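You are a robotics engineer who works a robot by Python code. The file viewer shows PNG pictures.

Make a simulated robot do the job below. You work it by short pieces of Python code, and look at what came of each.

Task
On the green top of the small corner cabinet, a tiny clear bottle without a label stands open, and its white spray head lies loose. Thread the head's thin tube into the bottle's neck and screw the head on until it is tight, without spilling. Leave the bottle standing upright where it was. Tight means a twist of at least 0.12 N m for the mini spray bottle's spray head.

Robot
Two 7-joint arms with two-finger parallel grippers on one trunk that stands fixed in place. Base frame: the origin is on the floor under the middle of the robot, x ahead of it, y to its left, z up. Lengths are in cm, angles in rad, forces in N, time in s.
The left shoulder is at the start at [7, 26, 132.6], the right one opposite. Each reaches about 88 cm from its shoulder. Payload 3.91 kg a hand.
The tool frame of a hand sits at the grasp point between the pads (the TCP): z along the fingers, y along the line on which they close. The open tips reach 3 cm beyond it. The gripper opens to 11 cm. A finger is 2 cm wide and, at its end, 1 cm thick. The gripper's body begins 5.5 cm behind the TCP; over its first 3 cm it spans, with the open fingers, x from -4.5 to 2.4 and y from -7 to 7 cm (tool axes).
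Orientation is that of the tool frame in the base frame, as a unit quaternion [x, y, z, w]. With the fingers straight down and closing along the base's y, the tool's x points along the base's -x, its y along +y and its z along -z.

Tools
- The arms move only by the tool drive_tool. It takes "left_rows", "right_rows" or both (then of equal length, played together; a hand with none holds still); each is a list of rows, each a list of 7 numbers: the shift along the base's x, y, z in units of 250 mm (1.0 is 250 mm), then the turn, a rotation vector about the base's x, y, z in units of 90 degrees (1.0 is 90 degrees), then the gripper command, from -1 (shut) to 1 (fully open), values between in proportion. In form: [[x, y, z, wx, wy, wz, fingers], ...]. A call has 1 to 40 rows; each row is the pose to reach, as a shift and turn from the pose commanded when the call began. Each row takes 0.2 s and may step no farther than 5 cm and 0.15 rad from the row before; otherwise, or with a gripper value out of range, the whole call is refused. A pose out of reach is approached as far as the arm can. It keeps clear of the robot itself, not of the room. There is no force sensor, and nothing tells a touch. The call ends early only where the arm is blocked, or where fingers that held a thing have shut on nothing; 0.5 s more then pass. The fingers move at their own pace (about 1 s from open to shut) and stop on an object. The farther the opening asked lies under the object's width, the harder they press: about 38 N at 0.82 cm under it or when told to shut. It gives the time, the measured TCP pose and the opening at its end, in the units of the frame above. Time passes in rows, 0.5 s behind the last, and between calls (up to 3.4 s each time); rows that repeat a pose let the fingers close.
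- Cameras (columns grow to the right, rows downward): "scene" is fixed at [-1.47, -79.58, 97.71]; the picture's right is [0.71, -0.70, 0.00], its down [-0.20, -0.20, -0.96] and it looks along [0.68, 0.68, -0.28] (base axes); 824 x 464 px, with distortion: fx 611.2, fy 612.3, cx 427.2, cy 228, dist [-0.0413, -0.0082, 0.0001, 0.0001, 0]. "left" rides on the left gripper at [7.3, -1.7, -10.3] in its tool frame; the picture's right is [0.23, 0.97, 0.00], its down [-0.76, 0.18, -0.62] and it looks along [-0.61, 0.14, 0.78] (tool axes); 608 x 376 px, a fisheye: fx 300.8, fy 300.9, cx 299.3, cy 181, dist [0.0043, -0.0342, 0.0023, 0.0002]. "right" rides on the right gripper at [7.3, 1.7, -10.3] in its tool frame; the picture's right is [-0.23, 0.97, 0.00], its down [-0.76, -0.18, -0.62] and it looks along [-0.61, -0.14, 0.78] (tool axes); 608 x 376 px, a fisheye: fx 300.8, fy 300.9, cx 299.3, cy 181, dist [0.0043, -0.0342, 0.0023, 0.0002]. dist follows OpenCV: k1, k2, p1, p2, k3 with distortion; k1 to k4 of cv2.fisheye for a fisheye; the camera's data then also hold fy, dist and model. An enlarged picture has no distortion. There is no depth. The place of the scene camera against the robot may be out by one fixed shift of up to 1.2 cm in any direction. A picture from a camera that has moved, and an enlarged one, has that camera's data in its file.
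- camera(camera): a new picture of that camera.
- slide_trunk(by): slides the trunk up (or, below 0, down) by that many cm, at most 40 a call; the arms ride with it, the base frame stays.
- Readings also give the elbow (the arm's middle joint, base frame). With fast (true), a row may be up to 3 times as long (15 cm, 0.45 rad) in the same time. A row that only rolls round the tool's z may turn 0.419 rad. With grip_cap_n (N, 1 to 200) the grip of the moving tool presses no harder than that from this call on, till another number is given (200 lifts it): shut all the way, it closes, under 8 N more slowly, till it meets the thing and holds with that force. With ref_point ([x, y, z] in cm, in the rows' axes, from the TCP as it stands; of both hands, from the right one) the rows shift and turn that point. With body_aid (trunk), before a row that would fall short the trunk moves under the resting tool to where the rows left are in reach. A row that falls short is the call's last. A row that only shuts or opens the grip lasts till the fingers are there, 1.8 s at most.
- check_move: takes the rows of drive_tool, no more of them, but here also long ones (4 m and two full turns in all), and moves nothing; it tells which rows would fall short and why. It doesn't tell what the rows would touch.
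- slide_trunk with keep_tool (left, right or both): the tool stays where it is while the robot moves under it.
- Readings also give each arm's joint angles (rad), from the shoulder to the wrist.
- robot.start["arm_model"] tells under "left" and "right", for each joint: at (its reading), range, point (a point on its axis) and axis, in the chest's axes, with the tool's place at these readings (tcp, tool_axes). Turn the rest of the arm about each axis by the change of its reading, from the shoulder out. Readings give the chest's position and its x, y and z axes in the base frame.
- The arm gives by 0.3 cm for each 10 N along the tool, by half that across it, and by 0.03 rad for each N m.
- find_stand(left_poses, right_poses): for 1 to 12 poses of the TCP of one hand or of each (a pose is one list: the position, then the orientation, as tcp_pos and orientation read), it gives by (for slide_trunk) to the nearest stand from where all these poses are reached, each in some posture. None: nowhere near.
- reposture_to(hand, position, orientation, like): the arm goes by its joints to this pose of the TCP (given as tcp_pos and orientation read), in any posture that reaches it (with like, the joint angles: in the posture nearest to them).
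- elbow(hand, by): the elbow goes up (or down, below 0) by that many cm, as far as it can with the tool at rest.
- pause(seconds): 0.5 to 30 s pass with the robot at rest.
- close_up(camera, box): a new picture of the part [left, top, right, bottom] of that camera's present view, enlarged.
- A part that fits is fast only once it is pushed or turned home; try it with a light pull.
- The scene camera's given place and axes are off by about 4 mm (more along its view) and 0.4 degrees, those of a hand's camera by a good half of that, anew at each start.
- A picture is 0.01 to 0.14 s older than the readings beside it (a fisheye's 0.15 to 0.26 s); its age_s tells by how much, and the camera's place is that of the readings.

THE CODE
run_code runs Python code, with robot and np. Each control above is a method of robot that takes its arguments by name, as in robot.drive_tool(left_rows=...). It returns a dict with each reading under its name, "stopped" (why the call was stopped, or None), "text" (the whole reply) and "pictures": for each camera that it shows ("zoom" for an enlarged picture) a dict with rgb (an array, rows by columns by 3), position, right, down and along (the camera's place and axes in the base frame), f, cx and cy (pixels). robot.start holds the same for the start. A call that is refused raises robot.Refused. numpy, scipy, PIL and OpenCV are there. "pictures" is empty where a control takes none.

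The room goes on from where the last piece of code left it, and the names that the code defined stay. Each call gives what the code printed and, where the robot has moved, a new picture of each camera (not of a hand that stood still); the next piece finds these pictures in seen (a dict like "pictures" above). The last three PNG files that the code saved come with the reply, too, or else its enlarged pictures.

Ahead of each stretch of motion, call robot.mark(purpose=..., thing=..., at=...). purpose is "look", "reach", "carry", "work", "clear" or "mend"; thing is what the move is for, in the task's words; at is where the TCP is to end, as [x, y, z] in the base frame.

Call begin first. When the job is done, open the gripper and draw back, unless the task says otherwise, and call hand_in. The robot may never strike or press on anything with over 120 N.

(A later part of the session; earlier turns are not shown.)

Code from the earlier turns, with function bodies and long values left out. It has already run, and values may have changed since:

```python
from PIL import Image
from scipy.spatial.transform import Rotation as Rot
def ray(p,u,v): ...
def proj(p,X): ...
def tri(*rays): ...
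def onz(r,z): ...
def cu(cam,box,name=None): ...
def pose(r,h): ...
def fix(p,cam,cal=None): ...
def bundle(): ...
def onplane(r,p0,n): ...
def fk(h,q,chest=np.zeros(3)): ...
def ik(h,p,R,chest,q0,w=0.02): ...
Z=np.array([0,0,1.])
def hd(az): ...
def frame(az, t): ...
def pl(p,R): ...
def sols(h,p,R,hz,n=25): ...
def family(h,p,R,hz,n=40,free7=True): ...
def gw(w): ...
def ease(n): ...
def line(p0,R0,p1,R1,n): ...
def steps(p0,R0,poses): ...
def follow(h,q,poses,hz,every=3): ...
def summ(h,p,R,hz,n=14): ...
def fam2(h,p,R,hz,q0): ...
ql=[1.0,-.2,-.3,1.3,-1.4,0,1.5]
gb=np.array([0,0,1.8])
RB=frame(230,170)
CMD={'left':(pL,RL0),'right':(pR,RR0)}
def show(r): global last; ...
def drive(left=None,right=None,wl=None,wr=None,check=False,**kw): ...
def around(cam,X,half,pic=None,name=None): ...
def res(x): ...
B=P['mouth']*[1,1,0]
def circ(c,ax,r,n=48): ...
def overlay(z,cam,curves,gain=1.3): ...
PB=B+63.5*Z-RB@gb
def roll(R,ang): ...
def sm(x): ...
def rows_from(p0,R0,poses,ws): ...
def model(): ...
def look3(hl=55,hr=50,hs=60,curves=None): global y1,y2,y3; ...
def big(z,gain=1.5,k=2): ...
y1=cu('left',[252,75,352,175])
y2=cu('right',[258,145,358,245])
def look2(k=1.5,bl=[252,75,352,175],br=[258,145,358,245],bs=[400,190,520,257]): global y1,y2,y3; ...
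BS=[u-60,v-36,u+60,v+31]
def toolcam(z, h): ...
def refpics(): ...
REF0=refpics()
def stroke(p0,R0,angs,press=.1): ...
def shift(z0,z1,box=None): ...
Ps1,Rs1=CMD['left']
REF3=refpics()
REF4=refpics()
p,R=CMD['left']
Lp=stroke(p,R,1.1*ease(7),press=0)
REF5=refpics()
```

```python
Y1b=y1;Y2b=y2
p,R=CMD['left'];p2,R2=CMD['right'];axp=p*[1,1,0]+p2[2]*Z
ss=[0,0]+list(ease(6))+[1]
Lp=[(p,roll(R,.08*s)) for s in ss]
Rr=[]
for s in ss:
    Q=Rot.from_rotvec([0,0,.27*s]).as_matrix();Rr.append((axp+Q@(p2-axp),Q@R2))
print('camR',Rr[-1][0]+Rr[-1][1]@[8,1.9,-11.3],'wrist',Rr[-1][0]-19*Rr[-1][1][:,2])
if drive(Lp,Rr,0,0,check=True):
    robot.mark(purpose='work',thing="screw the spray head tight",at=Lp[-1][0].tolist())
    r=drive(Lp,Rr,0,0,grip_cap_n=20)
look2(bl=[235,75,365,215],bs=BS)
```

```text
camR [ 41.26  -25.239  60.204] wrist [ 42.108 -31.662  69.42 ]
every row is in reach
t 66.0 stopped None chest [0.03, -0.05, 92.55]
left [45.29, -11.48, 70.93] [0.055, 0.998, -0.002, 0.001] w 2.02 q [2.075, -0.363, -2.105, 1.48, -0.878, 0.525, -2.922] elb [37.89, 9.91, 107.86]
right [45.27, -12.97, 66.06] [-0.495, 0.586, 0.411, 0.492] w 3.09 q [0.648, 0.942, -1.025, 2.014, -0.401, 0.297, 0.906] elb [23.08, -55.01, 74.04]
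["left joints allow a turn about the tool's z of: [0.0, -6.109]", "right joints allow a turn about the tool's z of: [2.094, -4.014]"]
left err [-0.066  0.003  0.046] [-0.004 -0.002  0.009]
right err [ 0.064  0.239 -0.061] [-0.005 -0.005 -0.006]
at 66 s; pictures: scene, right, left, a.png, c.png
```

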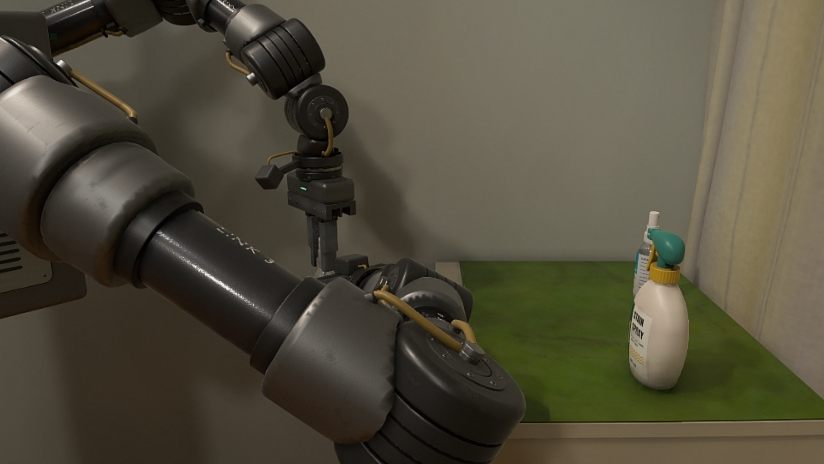

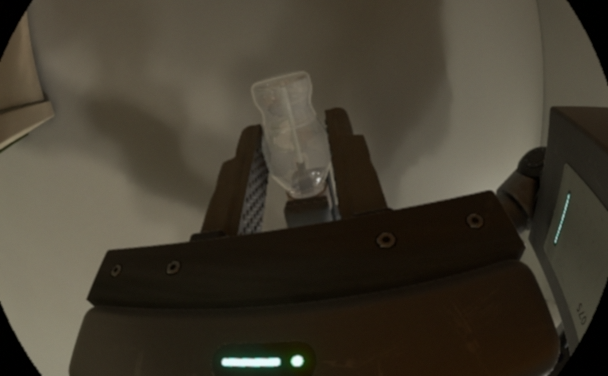

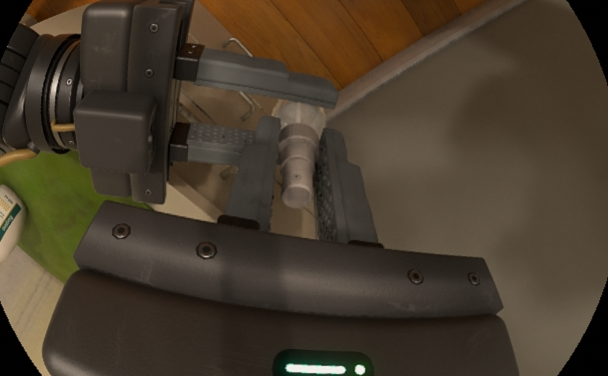

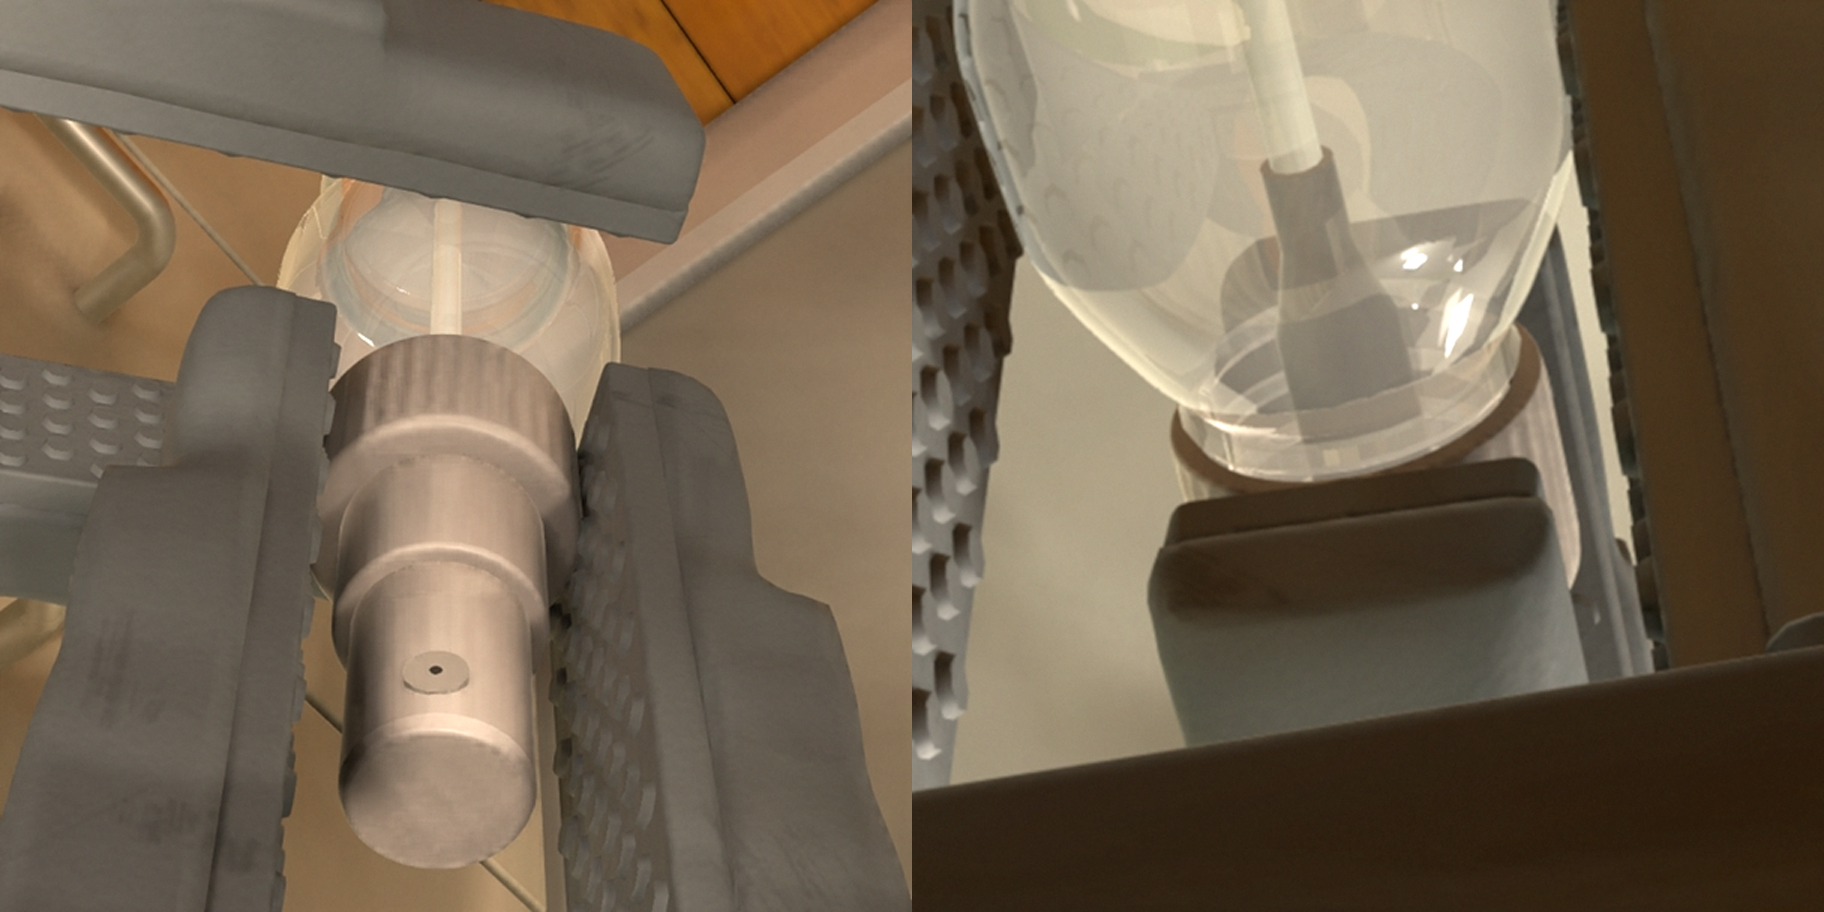

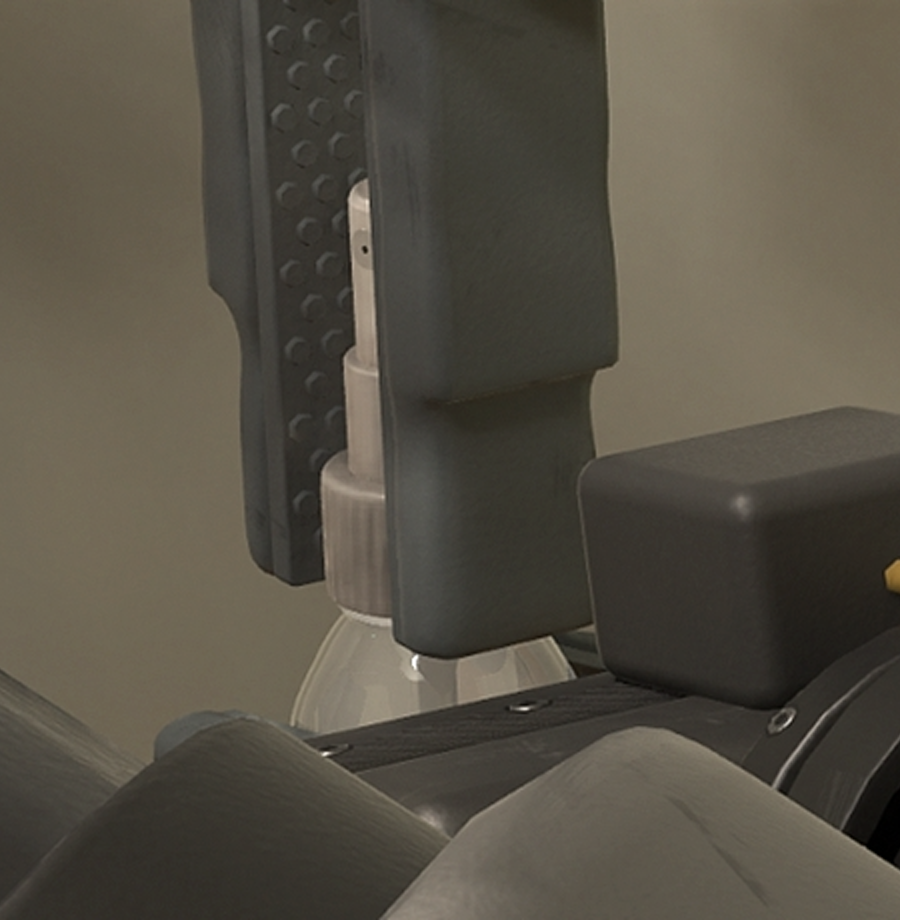

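```python
boxes=[[330,0,480,90],[200,0,320,55],[0,150,90,280]]
def bg(): return [robot.camera(camera='left')['pictures']['left']]+[cu('left',b) for b in boxes]+[cu('scene',[240,140,380,220])]
G0=bg();q_before=np.array(last['left_joint angles'])
p,R=CMD['left']
robot.mark(purpose='clear',thing="spray head",at=p.tolist())
r=drive([(p,R)]*2,None,6)
G1=bg();print(np.array(last['left_joint angles'])-q_before)
for i in (1,2,3): 
    try: print(shift(G0[i],G1[i]),G0[i]['f'],G0[i]['cx'],G0[i]['cy'])
    except Exception as e: print(e)
look2(bl=[235,75,365,215],bs=BS)
Image.fromarray(np.vstack([np.hstack([G[i]['rgb'] for i in (1,2,3)]) for G in (G0,G1)])).save('b.png')
Image.fromarray(np.vstack([big(G0[4],2,1),big(G1[4],2,1)])).save('c.png')
```

```text
t 67.2 stopped None chest [0.03, -0.05, 92.55]
left [45.44, -11.39, 70.82] [0.06, 0.998, -0.002, 0.0] w 6.02 q [2.075, -0.365, -2.107, 1.478, -0.876, 0.525, -2.929] elb [37.97, 10.17, 108.21]
right [45.3, -12.99, 66.04] [-0.495, 0.585, 0.412, 0.493] w 3.06 q [0.649, 0.941, -1.025, 2.011, -0.403, 0.302, 0.906] elb [23.32, -54.96, 74.26]
["left joints allow a turn about the tool's z of: [0.0, -6.109]"]
left err [ 0.084  0.093 -0.064] [-0.004  0.    -0.001]
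right err [ 0.094  0.219 -0.081] [-0.002 -0.006 -0.005]
[ 0.    -0.002 -0.002 -0.002  0.002  0.    -0.007]
(array([ 1.083, -1.869], dtype=float32), 0.957) 844.2 -89.2 784.9
(array([4.171, 8.216], dtype=float32), 0.884) 1276.6 506.9 1050.1
(array([12.587,  9.436], dtype=float32), 0.883) 622.8 1134.8 169.8
at 67 s; pictures: scene, left, a.png, b.png, c.png
```

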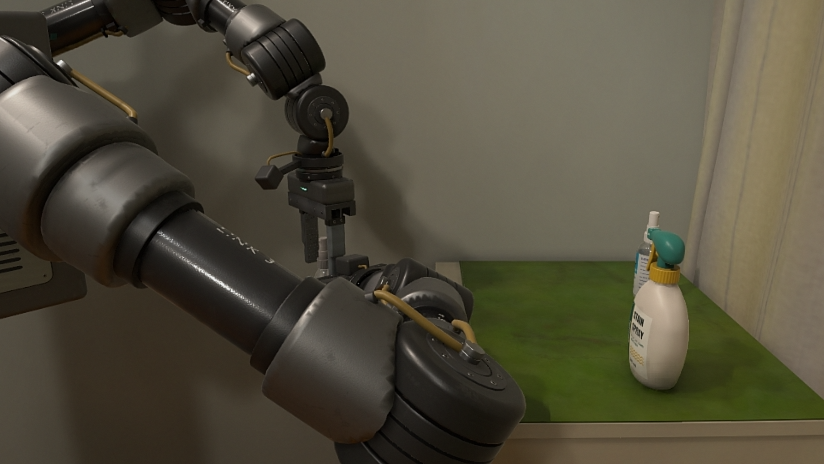

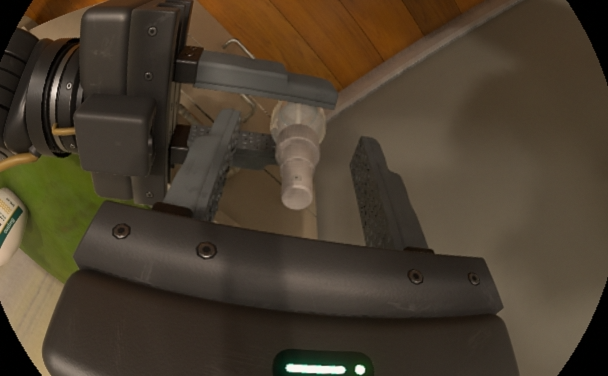

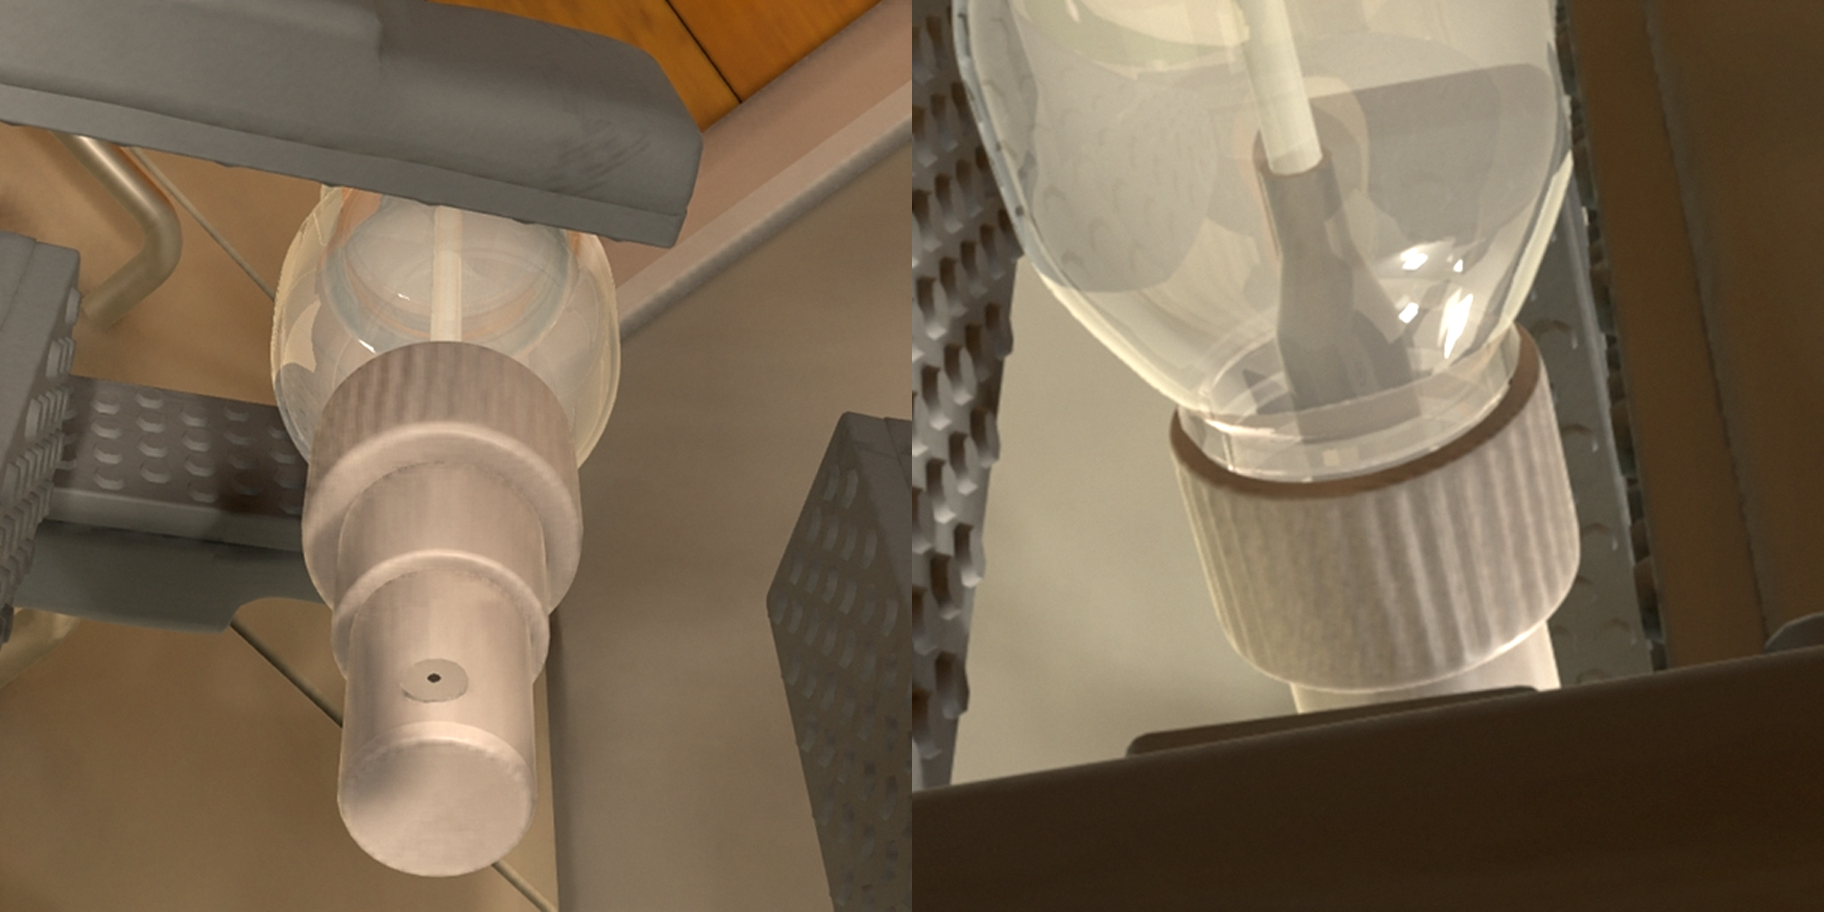

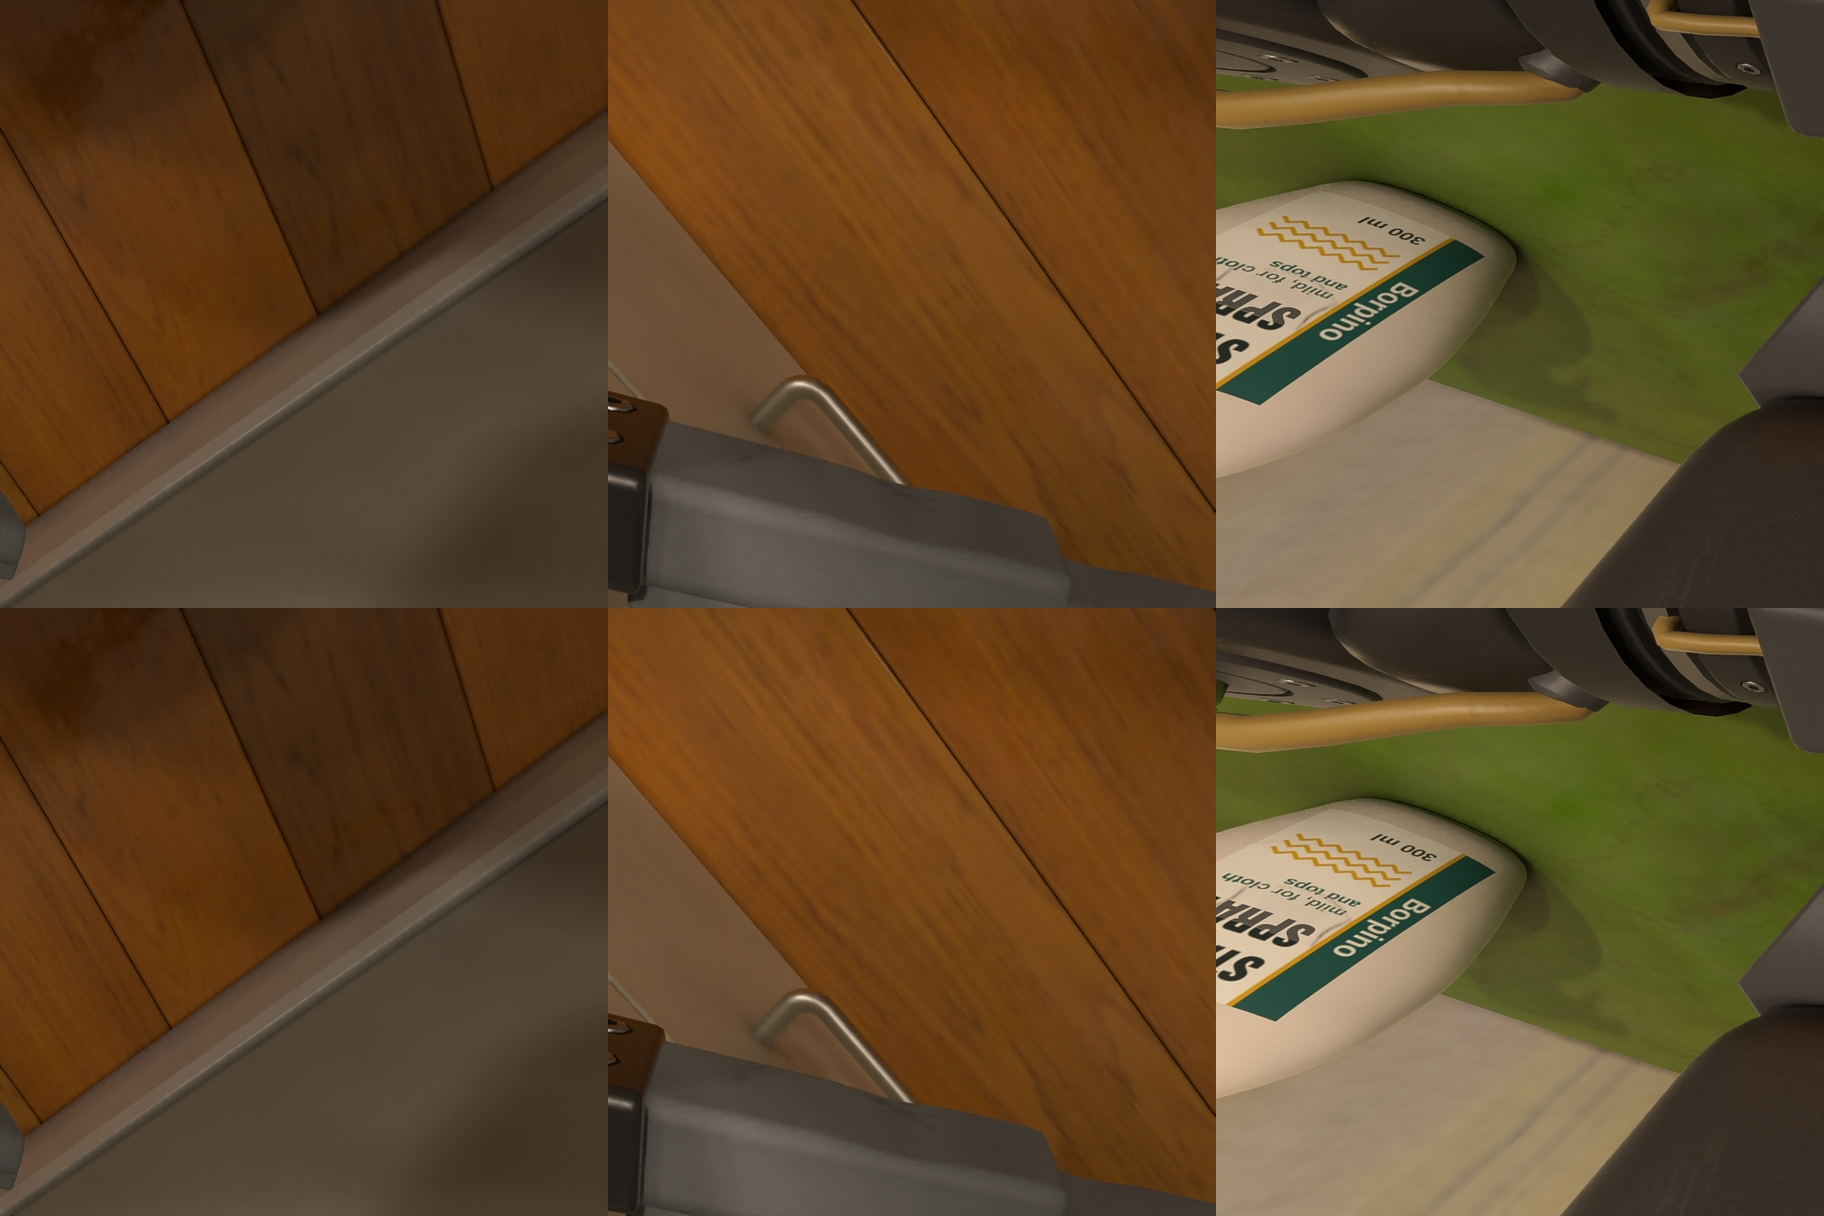

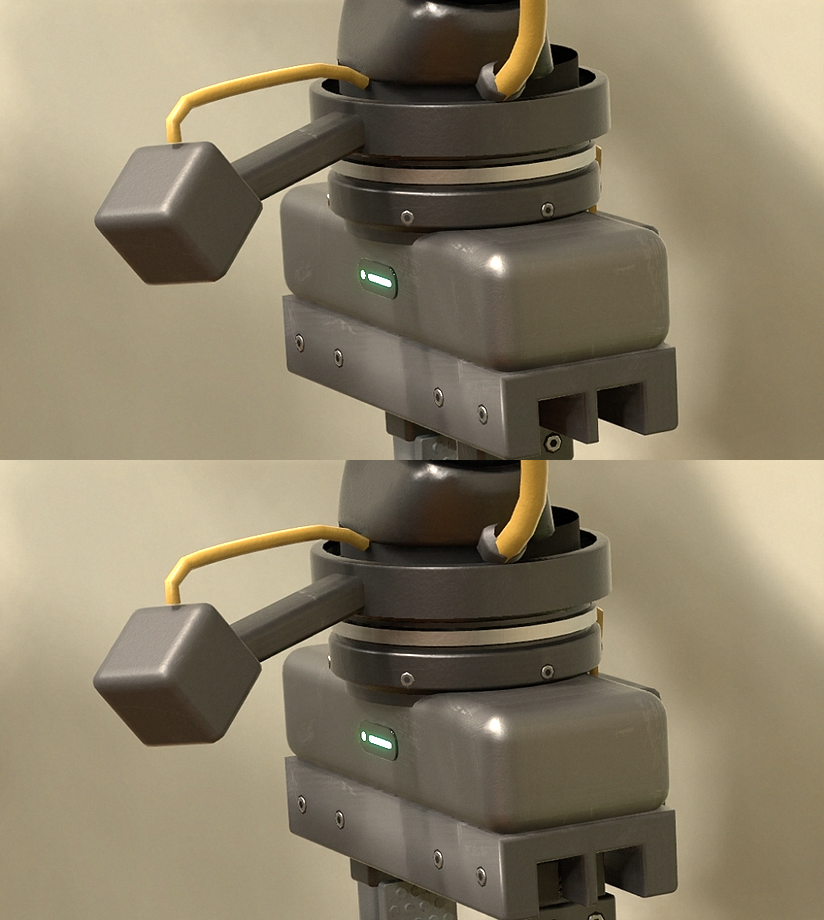

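```python
A_=[];B_=[]
for i,box in ((1,(100,250,400,480)),(1,(400,60,600,260)),(2,(100,20,500,410)),(3,(20,190,290,420))):
    s_,cc=shift(G0[i],G1[i],box);u,v=(box[0]+box[2])/2,(box[1]+box[3])/2
    tc=toolcam(G0[i],'left');A_.append(ray(tc,u,v)[1]);B_.append(ray(tc,u+s_[0],v+s_[1])[1]);print(s_,cc)
rv=Rot.align_vectors(A_,B_)[0].as_rotvec();print('spring-back, tool axes',rv.round(4).tolist(),'-> N m',rv[2]/.03)
p,R=CMD['left'];p2,R2=CMD['right']
c0=p2+R2@gb;c1=PB+RB@gb+.8*Z;az0=245+np.degrees(.27)
n=26;Lp=[];Rr=[];PLend=p+[-3,0,9]
for i in range(n):
    k=i+1
    Lp.append((p+(PLend-p)*[sm((k-4)/6),0,sm(k/8)],R))
    e=sm((k-4)/17)
    c=c0+(c1-c0)*[e,e,0];c[2]=c0[2]+(70.0-c0[2])*sm((k-5)/6)+(c1[2]-70.0)*sm((k-17.5)/7.5)
    Rb=frame(az0+(230-az0)*e,170);Rr.append((c-Rb@gb,Rb))
    cam=Rr[-1][0]+Rb@[8,1.9,-11.3];print(k,'Ltip z %.1f'%(Lp[-1][0][2]-3),'head top',(c+6.4*Z).round(1),'cam',cam.round(1),'front %.1f side %.1f'%((79.9-cam[0]+cam[1])/1.414,(-2.7-cam[0]-cam[1])/1.414))
print(steps(p,R,Lp),steps(p2,R2,Rr))
fam2('left',*Lp[-1],92.6,ql)
drive(Lp,Rr,6,0,check=True)
```

```text
[ 1.649 -2.325] 0.989
[ 1.686 -5.995] 0.992
[1.542 5.483] 0.982
[13.68  8.57] 0.979
spring-back, tool axes [-0.0003, 0.0017, 0.0108] -> N m 0.35901350286648176
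1 Ltip z 68.3 head top [ 45.5 -11.5  72.2] cam [ 41.3 -25.2  60.2] front 9.5 side -13.2
2 Ltip z 69.3 head top [ 45.5 -11.5  72.2] cam [ 41.3 -25.2  60.2] front 9.5 side -13.2
3 Ltip z 70.7 head top [ 45.5 -11.5  72.2] cam [ 41.3 -25.2  60.2] front 9.5 side -13.2
4 Ltip z 72.4 head top [ 45.5 -11.5  72.2] cam [ 41.3 -25.2  60.2] front 9.5 side -13.2
5 Ltip z 74.0 head top [ 45.5 -11.8  72.2] cam [ 41.2 -25.6  60.2] front 9.3 side -13.0
6 Ltip z 75.5 head top [ 45.6 -12.9  72.5] cam [ 41.1 -26.6  60.5] front 8.7 side -12.2
7 Ltip z 76.5 head top [ 45.8 -14.5  73.3] cam [ 40.9 -28.1  61.3] front 7.7 side -11.0
8 Ltip z 76.9 head top [ 46.  -16.6  74.3] cam [ 40.7 -30.   62.3] front 6.5 side -9.5
9 Ltip z 76.9 head top [ 46.2 -19.1  75.3] cam [ 40.5 -32.4  63.3] front 5.0 side -7.6
10 Ltip z 76.9 head top [ 46.4 -22.   76.1] cam [ 40.2 -35.   64.1] front 3.4 side -5.6
11 Ltip z 76.9 head top [ 46.7 -25.   76.4] cam [ 39.9 -37.7  64.4] front 1.6 side -3.4
12 Ltip z 76.9 head top [ 47.  -28.2  76.4] cam [ 39.6 -40.6  64.4] front -0.2 side -1.2
13 Ltip z 76.9 head top [ 47.3 -31.5  76.4] cam [ 39.3 -43.5  64.4] front -2.0 side 1.0
14 Ltip z 76.9 head top [ 47.6 -34.7  76.4] cam [ 39.  -46.3  64.4] front -3.9 side 3.2
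15 Ltip z 76.9 head top [ 47.9 -37.8  76.4] cam [ 38.8 -49.   64.4] front -5.6 side 5.3
16 Ltip z 76.9 head top [ 48.1 -40.6  76.4] cam [ 38.6 -51.4  64.4] front -7.2 side 7.2
17 Ltip z 76.9 head top [ 48.3 -43.1  76.4] cam [ 38.5 -53.6  64.4] front -8.6 side 8.8
18 Ltip z 76.9 head top [ 48.5 -45.2  76.3] cam [ 38.3 -55.4  64.3] front -9.8 side 10.2
19 Ltip z 76.9 head top [ 48.7 -46.9  75.8] cam [ 38.2 -56.8  63.8] front -10.7 side 11.2
20 Ltip z 76.9 head top [ 48.8 -47.9  74.9] cam [ 38.2 -57.7  62.9] front -11.3 side 11.9
21 Ltip z 76.9 head top [ 48.8 -48.3  73.8] cam [ 38.2 -58.   61.8] front -11.5 side 12.1
22 Ltip z 76.9 head top [ 48.8 -48.3  72.7] cam [ 38.2 -58.   60.7] front -11.5 side 12.1
23 Ltip z 76.9 head top [ 48.8 -48.3  71.7] cam [ 38.2 -58.   59.7] front -11.5 side 12.1
24 Ltip z 76.9 head top [ 48.8 -48.3  71. ] cam [ 38.2 -58.   59. ] front -11.5 side 12.1
25 Ltip z 76.9 head top [ 48.8 -48.3  70.7] cam [ 38.2 -58.   58.7] front -11.5 side 12.1
26 Ltip z 76.9 head top [ 48.8 -48.3  70.7] cam [ 38.2 -58.   58.7] front -11.5 side 12.1
(np.float64(1.6672200167384763), 0.0) (np.float64(3.2165824175360878), 0.04686935373845547)
   x+y 39..51 [ 39.    12.49 107.84   2.02  -0.28  -1.65   1.46  -1.41   0.45   3.21] 
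              [ 29.86   9.13 117.72   2.46  -0.4   -2.25   1.61  -0.43   0.76   3.64]
every row is in reach
at 67 s; pictures: scene
```

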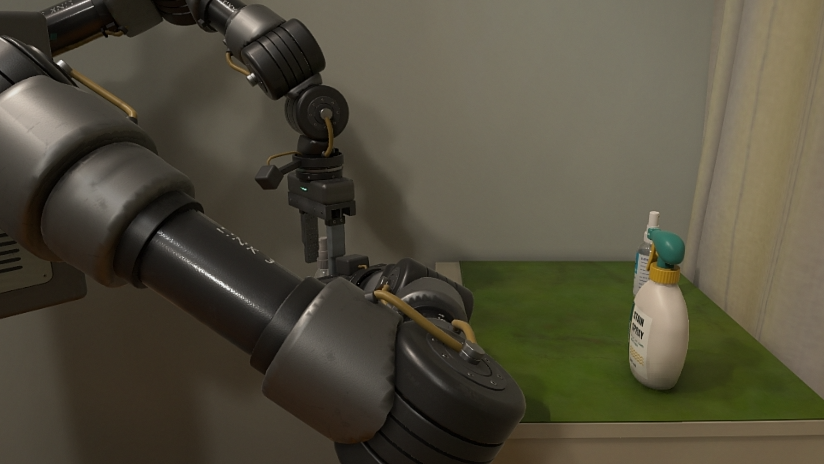

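```python
robot.mark(purpose='carry',thing="tiny clear bottle back to where it stood",at=PB.tolist())
r=drive(Lp,Rr,6,0)
y2=cu('right',[215,40,385,230]);y3=cu('scene',[480,310,640,400]);pl_=robot.camera(camera='left')['pictures']['left']
cv=[circ(B+(65.52+.8)*Z,Z,.98),circ(B+(60.3+.8)*Z,Z,1.33),circ(B+(61.65+.8)*Z,Z,1.18),circ(B+(69.95+.8)*Z,Z,.62)]
Image.fromarray(overlay(y2,'right',cv)).save('a.png');Image.fromarray(overlay(y3,'scene',cv)).save('b.png')
print(proj(fix(pl_,'left'),B+63*Z))
```

```text
t 72.6 stopped None chest [0.02, -0.06, 92.55]
left [42.2, -11.42, 79.89] [0.06, 0.998, -0.002, 0.0] w 6.02 q [2.262, -0.309, -1.963, 1.564, -0.932, 0.653, -2.873] elb [34.96, 12.02, 113.79]
right [47.72, -49.46, 64.62] [-0.323, 0.696, 0.27, 0.581] w 3.06 q [0.216, 1.44, -0.899, 1.557, 0.291, 0.796, 1.204] elb [10.15, -63.21, 85.8]
["left joints allow a turn about the tool's z of: [0.0, -5.934]", "right joints allow a turn about the tool's z of: [2.618, -4.189]"]
left err [-0.156  0.063  0.006] [-0.004  0.    -0.001]
right err [0.047 0.168 0.007] [-0.003  0.004 -0.003]
[ 31.194 114.689]
at 73 s; pictures: scene, right, left, a.png, b.png
```

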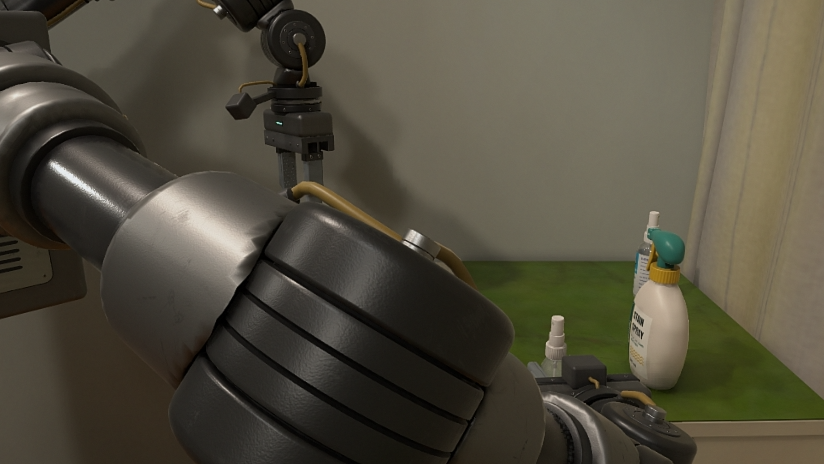

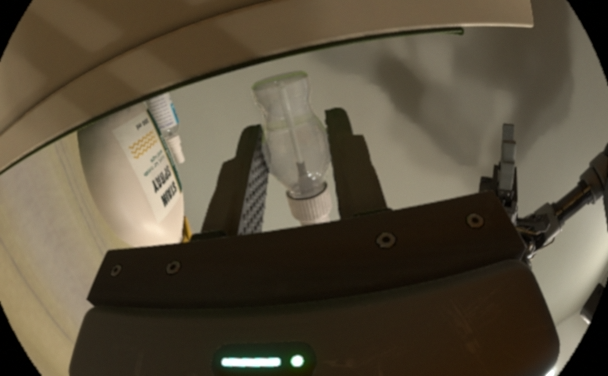

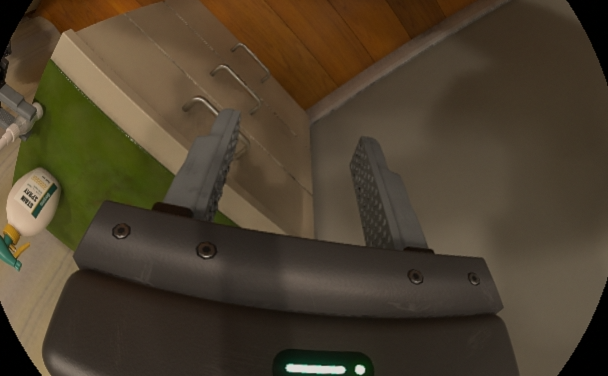

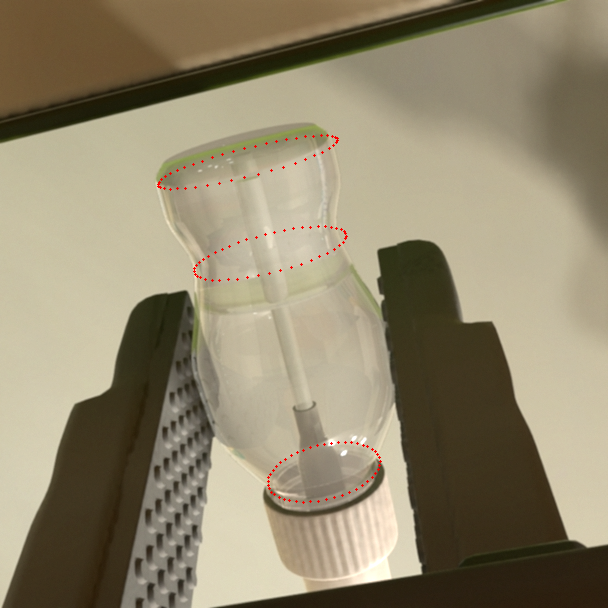

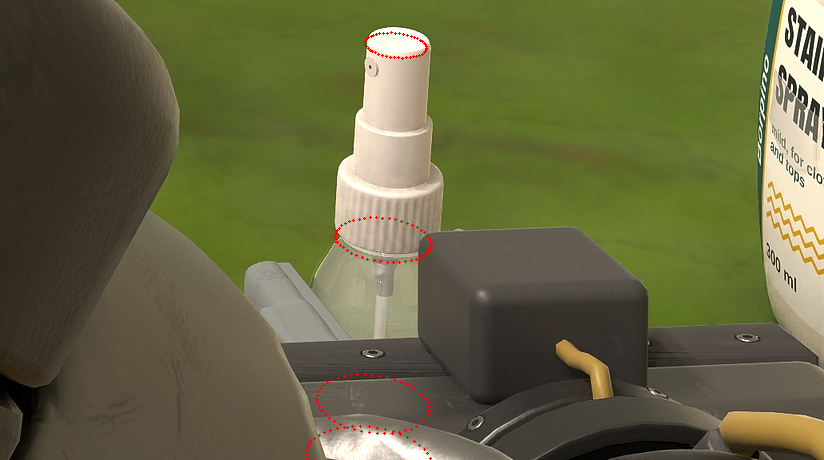

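```python
p2,R2=CMD['right']
Rr=[(p2-h_*Z,R2) for h_ in (.3,.6,.8,.9,.9,.9,.9)]
robot.mark(purpose='carry',thing="tiny clear bottle back to where it stood",at=Rr[-1][0].tolist())
r=drive(None,Rr,None,[0]*5+[3.8,6.5])
y3=cu('scene',[480,310,640,400],'b')
```

```text
t 74.7 stopped None chest [0.02, -0.06, 92.55]
left [42.19, -11.41, 79.89] [0.06, 0.998, -0.002, 0.0] w 6.02 q [2.262, -0.309, -1.963, 1.564, -0.932, 0.653, -2.873] elb [34.96, 12.02, 113.79]
right [47.66, -49.52, 63.72] [-0.323, 0.696, 0.27, 0.582] w 6.48 q [0.213, 1.422, -0.901, 1.541, 0.29, 0.801, 1.192] elb [10.62, -63.4, 85.31]
["right joints allow a turn about the tool's z of: [2.618, -4.189]"]
left err [-0.166  0.073  0.006] [-0.004  0.    -0.001]
right err [-0.013  0.108  0.007] [-0.003  0.002 -0.004]
at 75 s; pictures: scene, right, b.png
```

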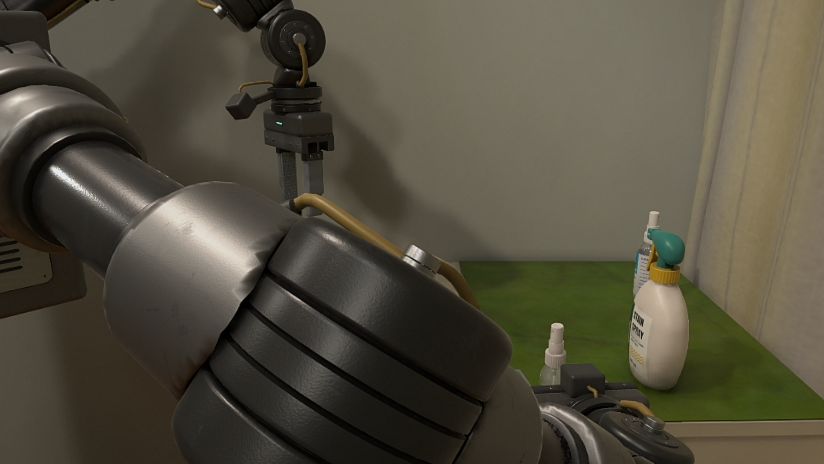

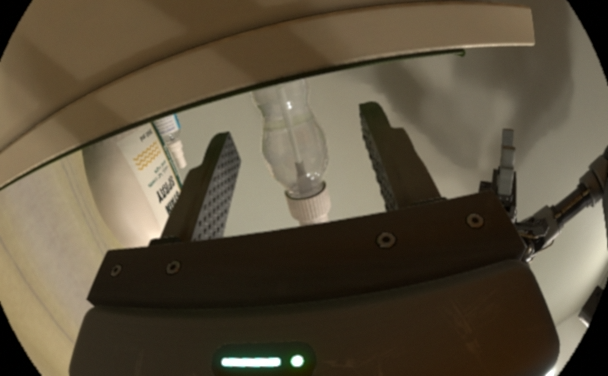

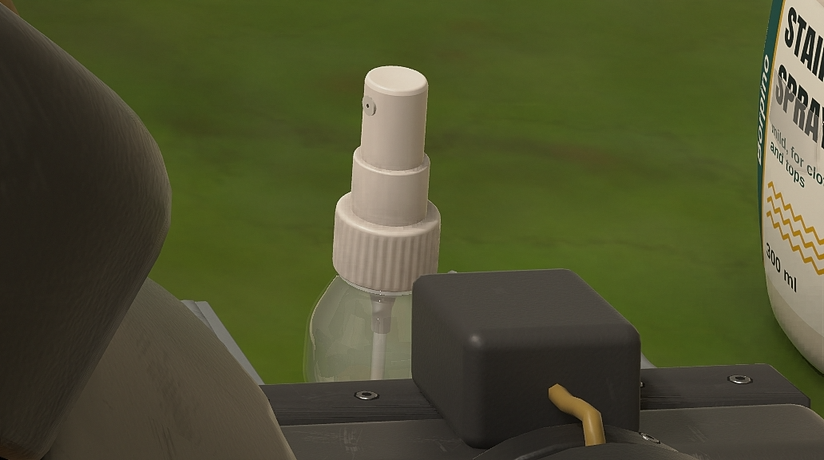

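```python
p2,R2=CMD['right'];pe=p2-12*R2[:,2]
Rr=line(p2,R2,pe,R2,7)
if drive(None,Rr,None,9,check=True):
    robot.mark(purpose='clear',thing="tiny clear bottle",at=pe.tolist())
    r=drive(None,Rr,None,9)
pr=robot.camera(camera='right')['pictures']['right']
y2=around('right',B+65*Z,75,pr);y1=cu('left',[0,85,65,160]);y3=cu('scene',[470,315,660,422],'b')
cv=[circ(B+65.52*Z,Z,.98),circ(B+61.65*Z,Z,1.18),circ(B+70.0*Z,Z,.62)]
Image.fromarray(np.hstack([overlay(y2,'right',cv),y1['rgb']])).save('a.png')
```

```text
every row is in reach
t 76.6 stopped None chest [0.02, -0.06, 92.55]
left [42.2, -11.41, 79.89] [0.06, 0.998, -0.002, 0.0] w 6.02 q [2.262, -0.309, -1.963, 1.564, -0.932, 0.653, -2.873] elb [34.96, 12.02, 113.79]
right [40.16, -58.7, 65.68] [-0.323, 0.696, 0.27, 0.581] w 8.96 q [-0.073, 1.525, -0.915, 1.319, 0.904, 1.021, 1.593] elb [8.47, -63.92, 88.01]
["right joints allow a turn about the tool's z of: [1.396, -4.538]"]
left err [-0.156  0.073  0.006] [-0.004  0.    -0.001]
right err [ 0.083 -0.02  -0.116] [-0.003  0.004 -0.003]
at 77 s; pictures: scene, right, b.png, a.png
```

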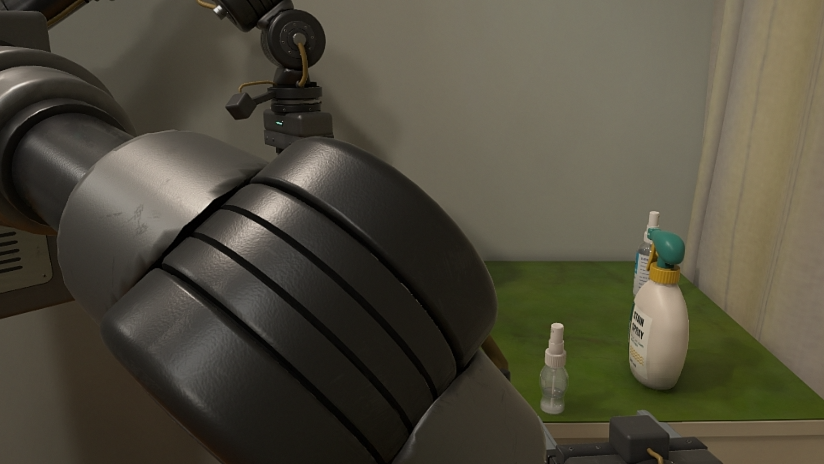

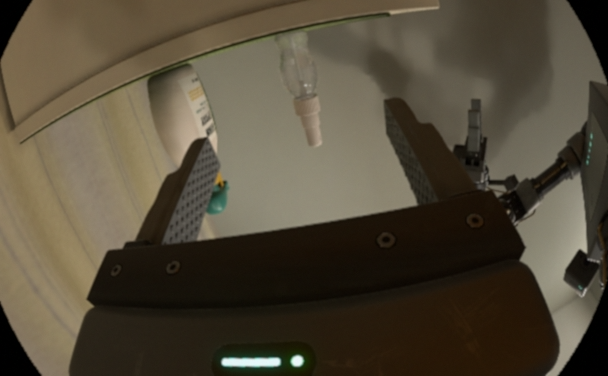

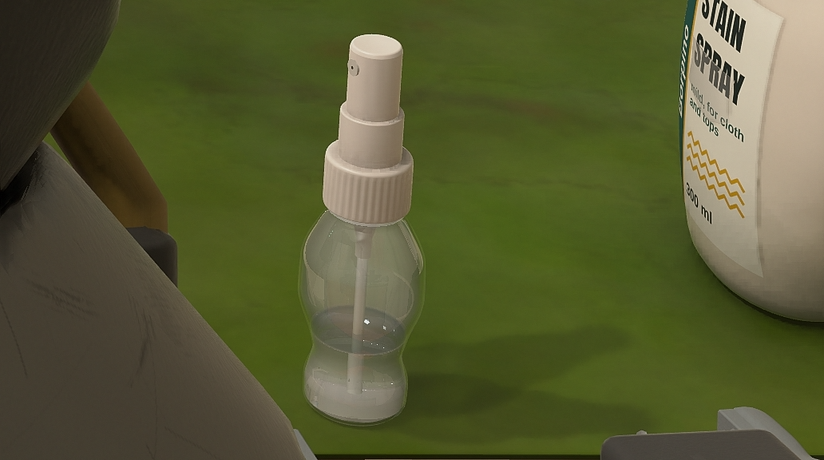

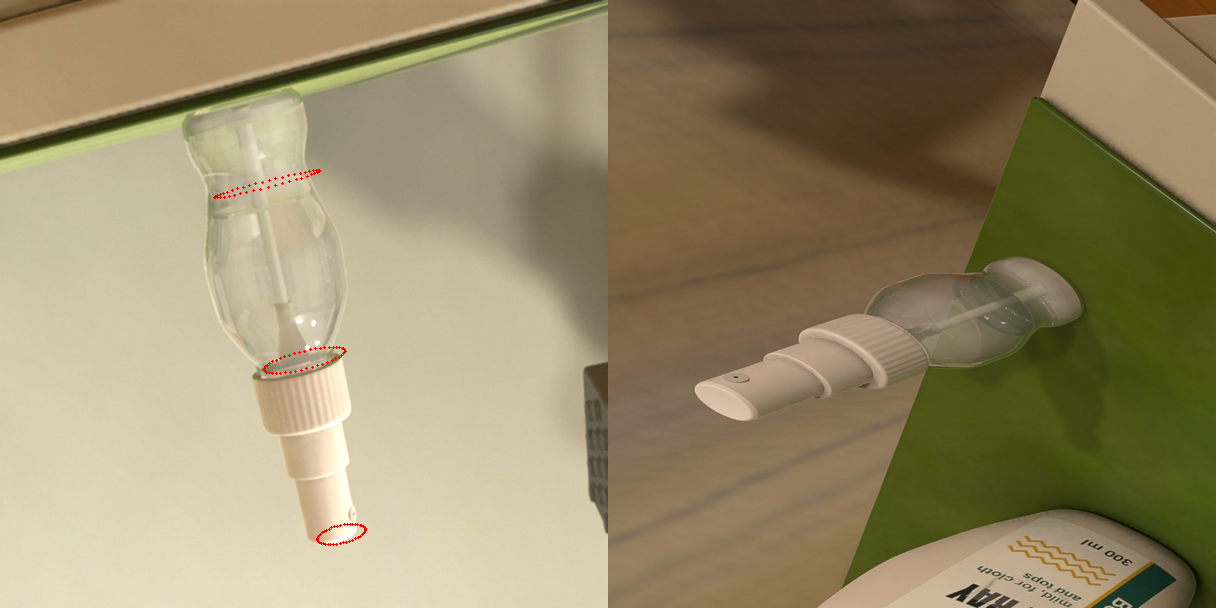

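Request:
hand_in()

```text
Handed in.
```

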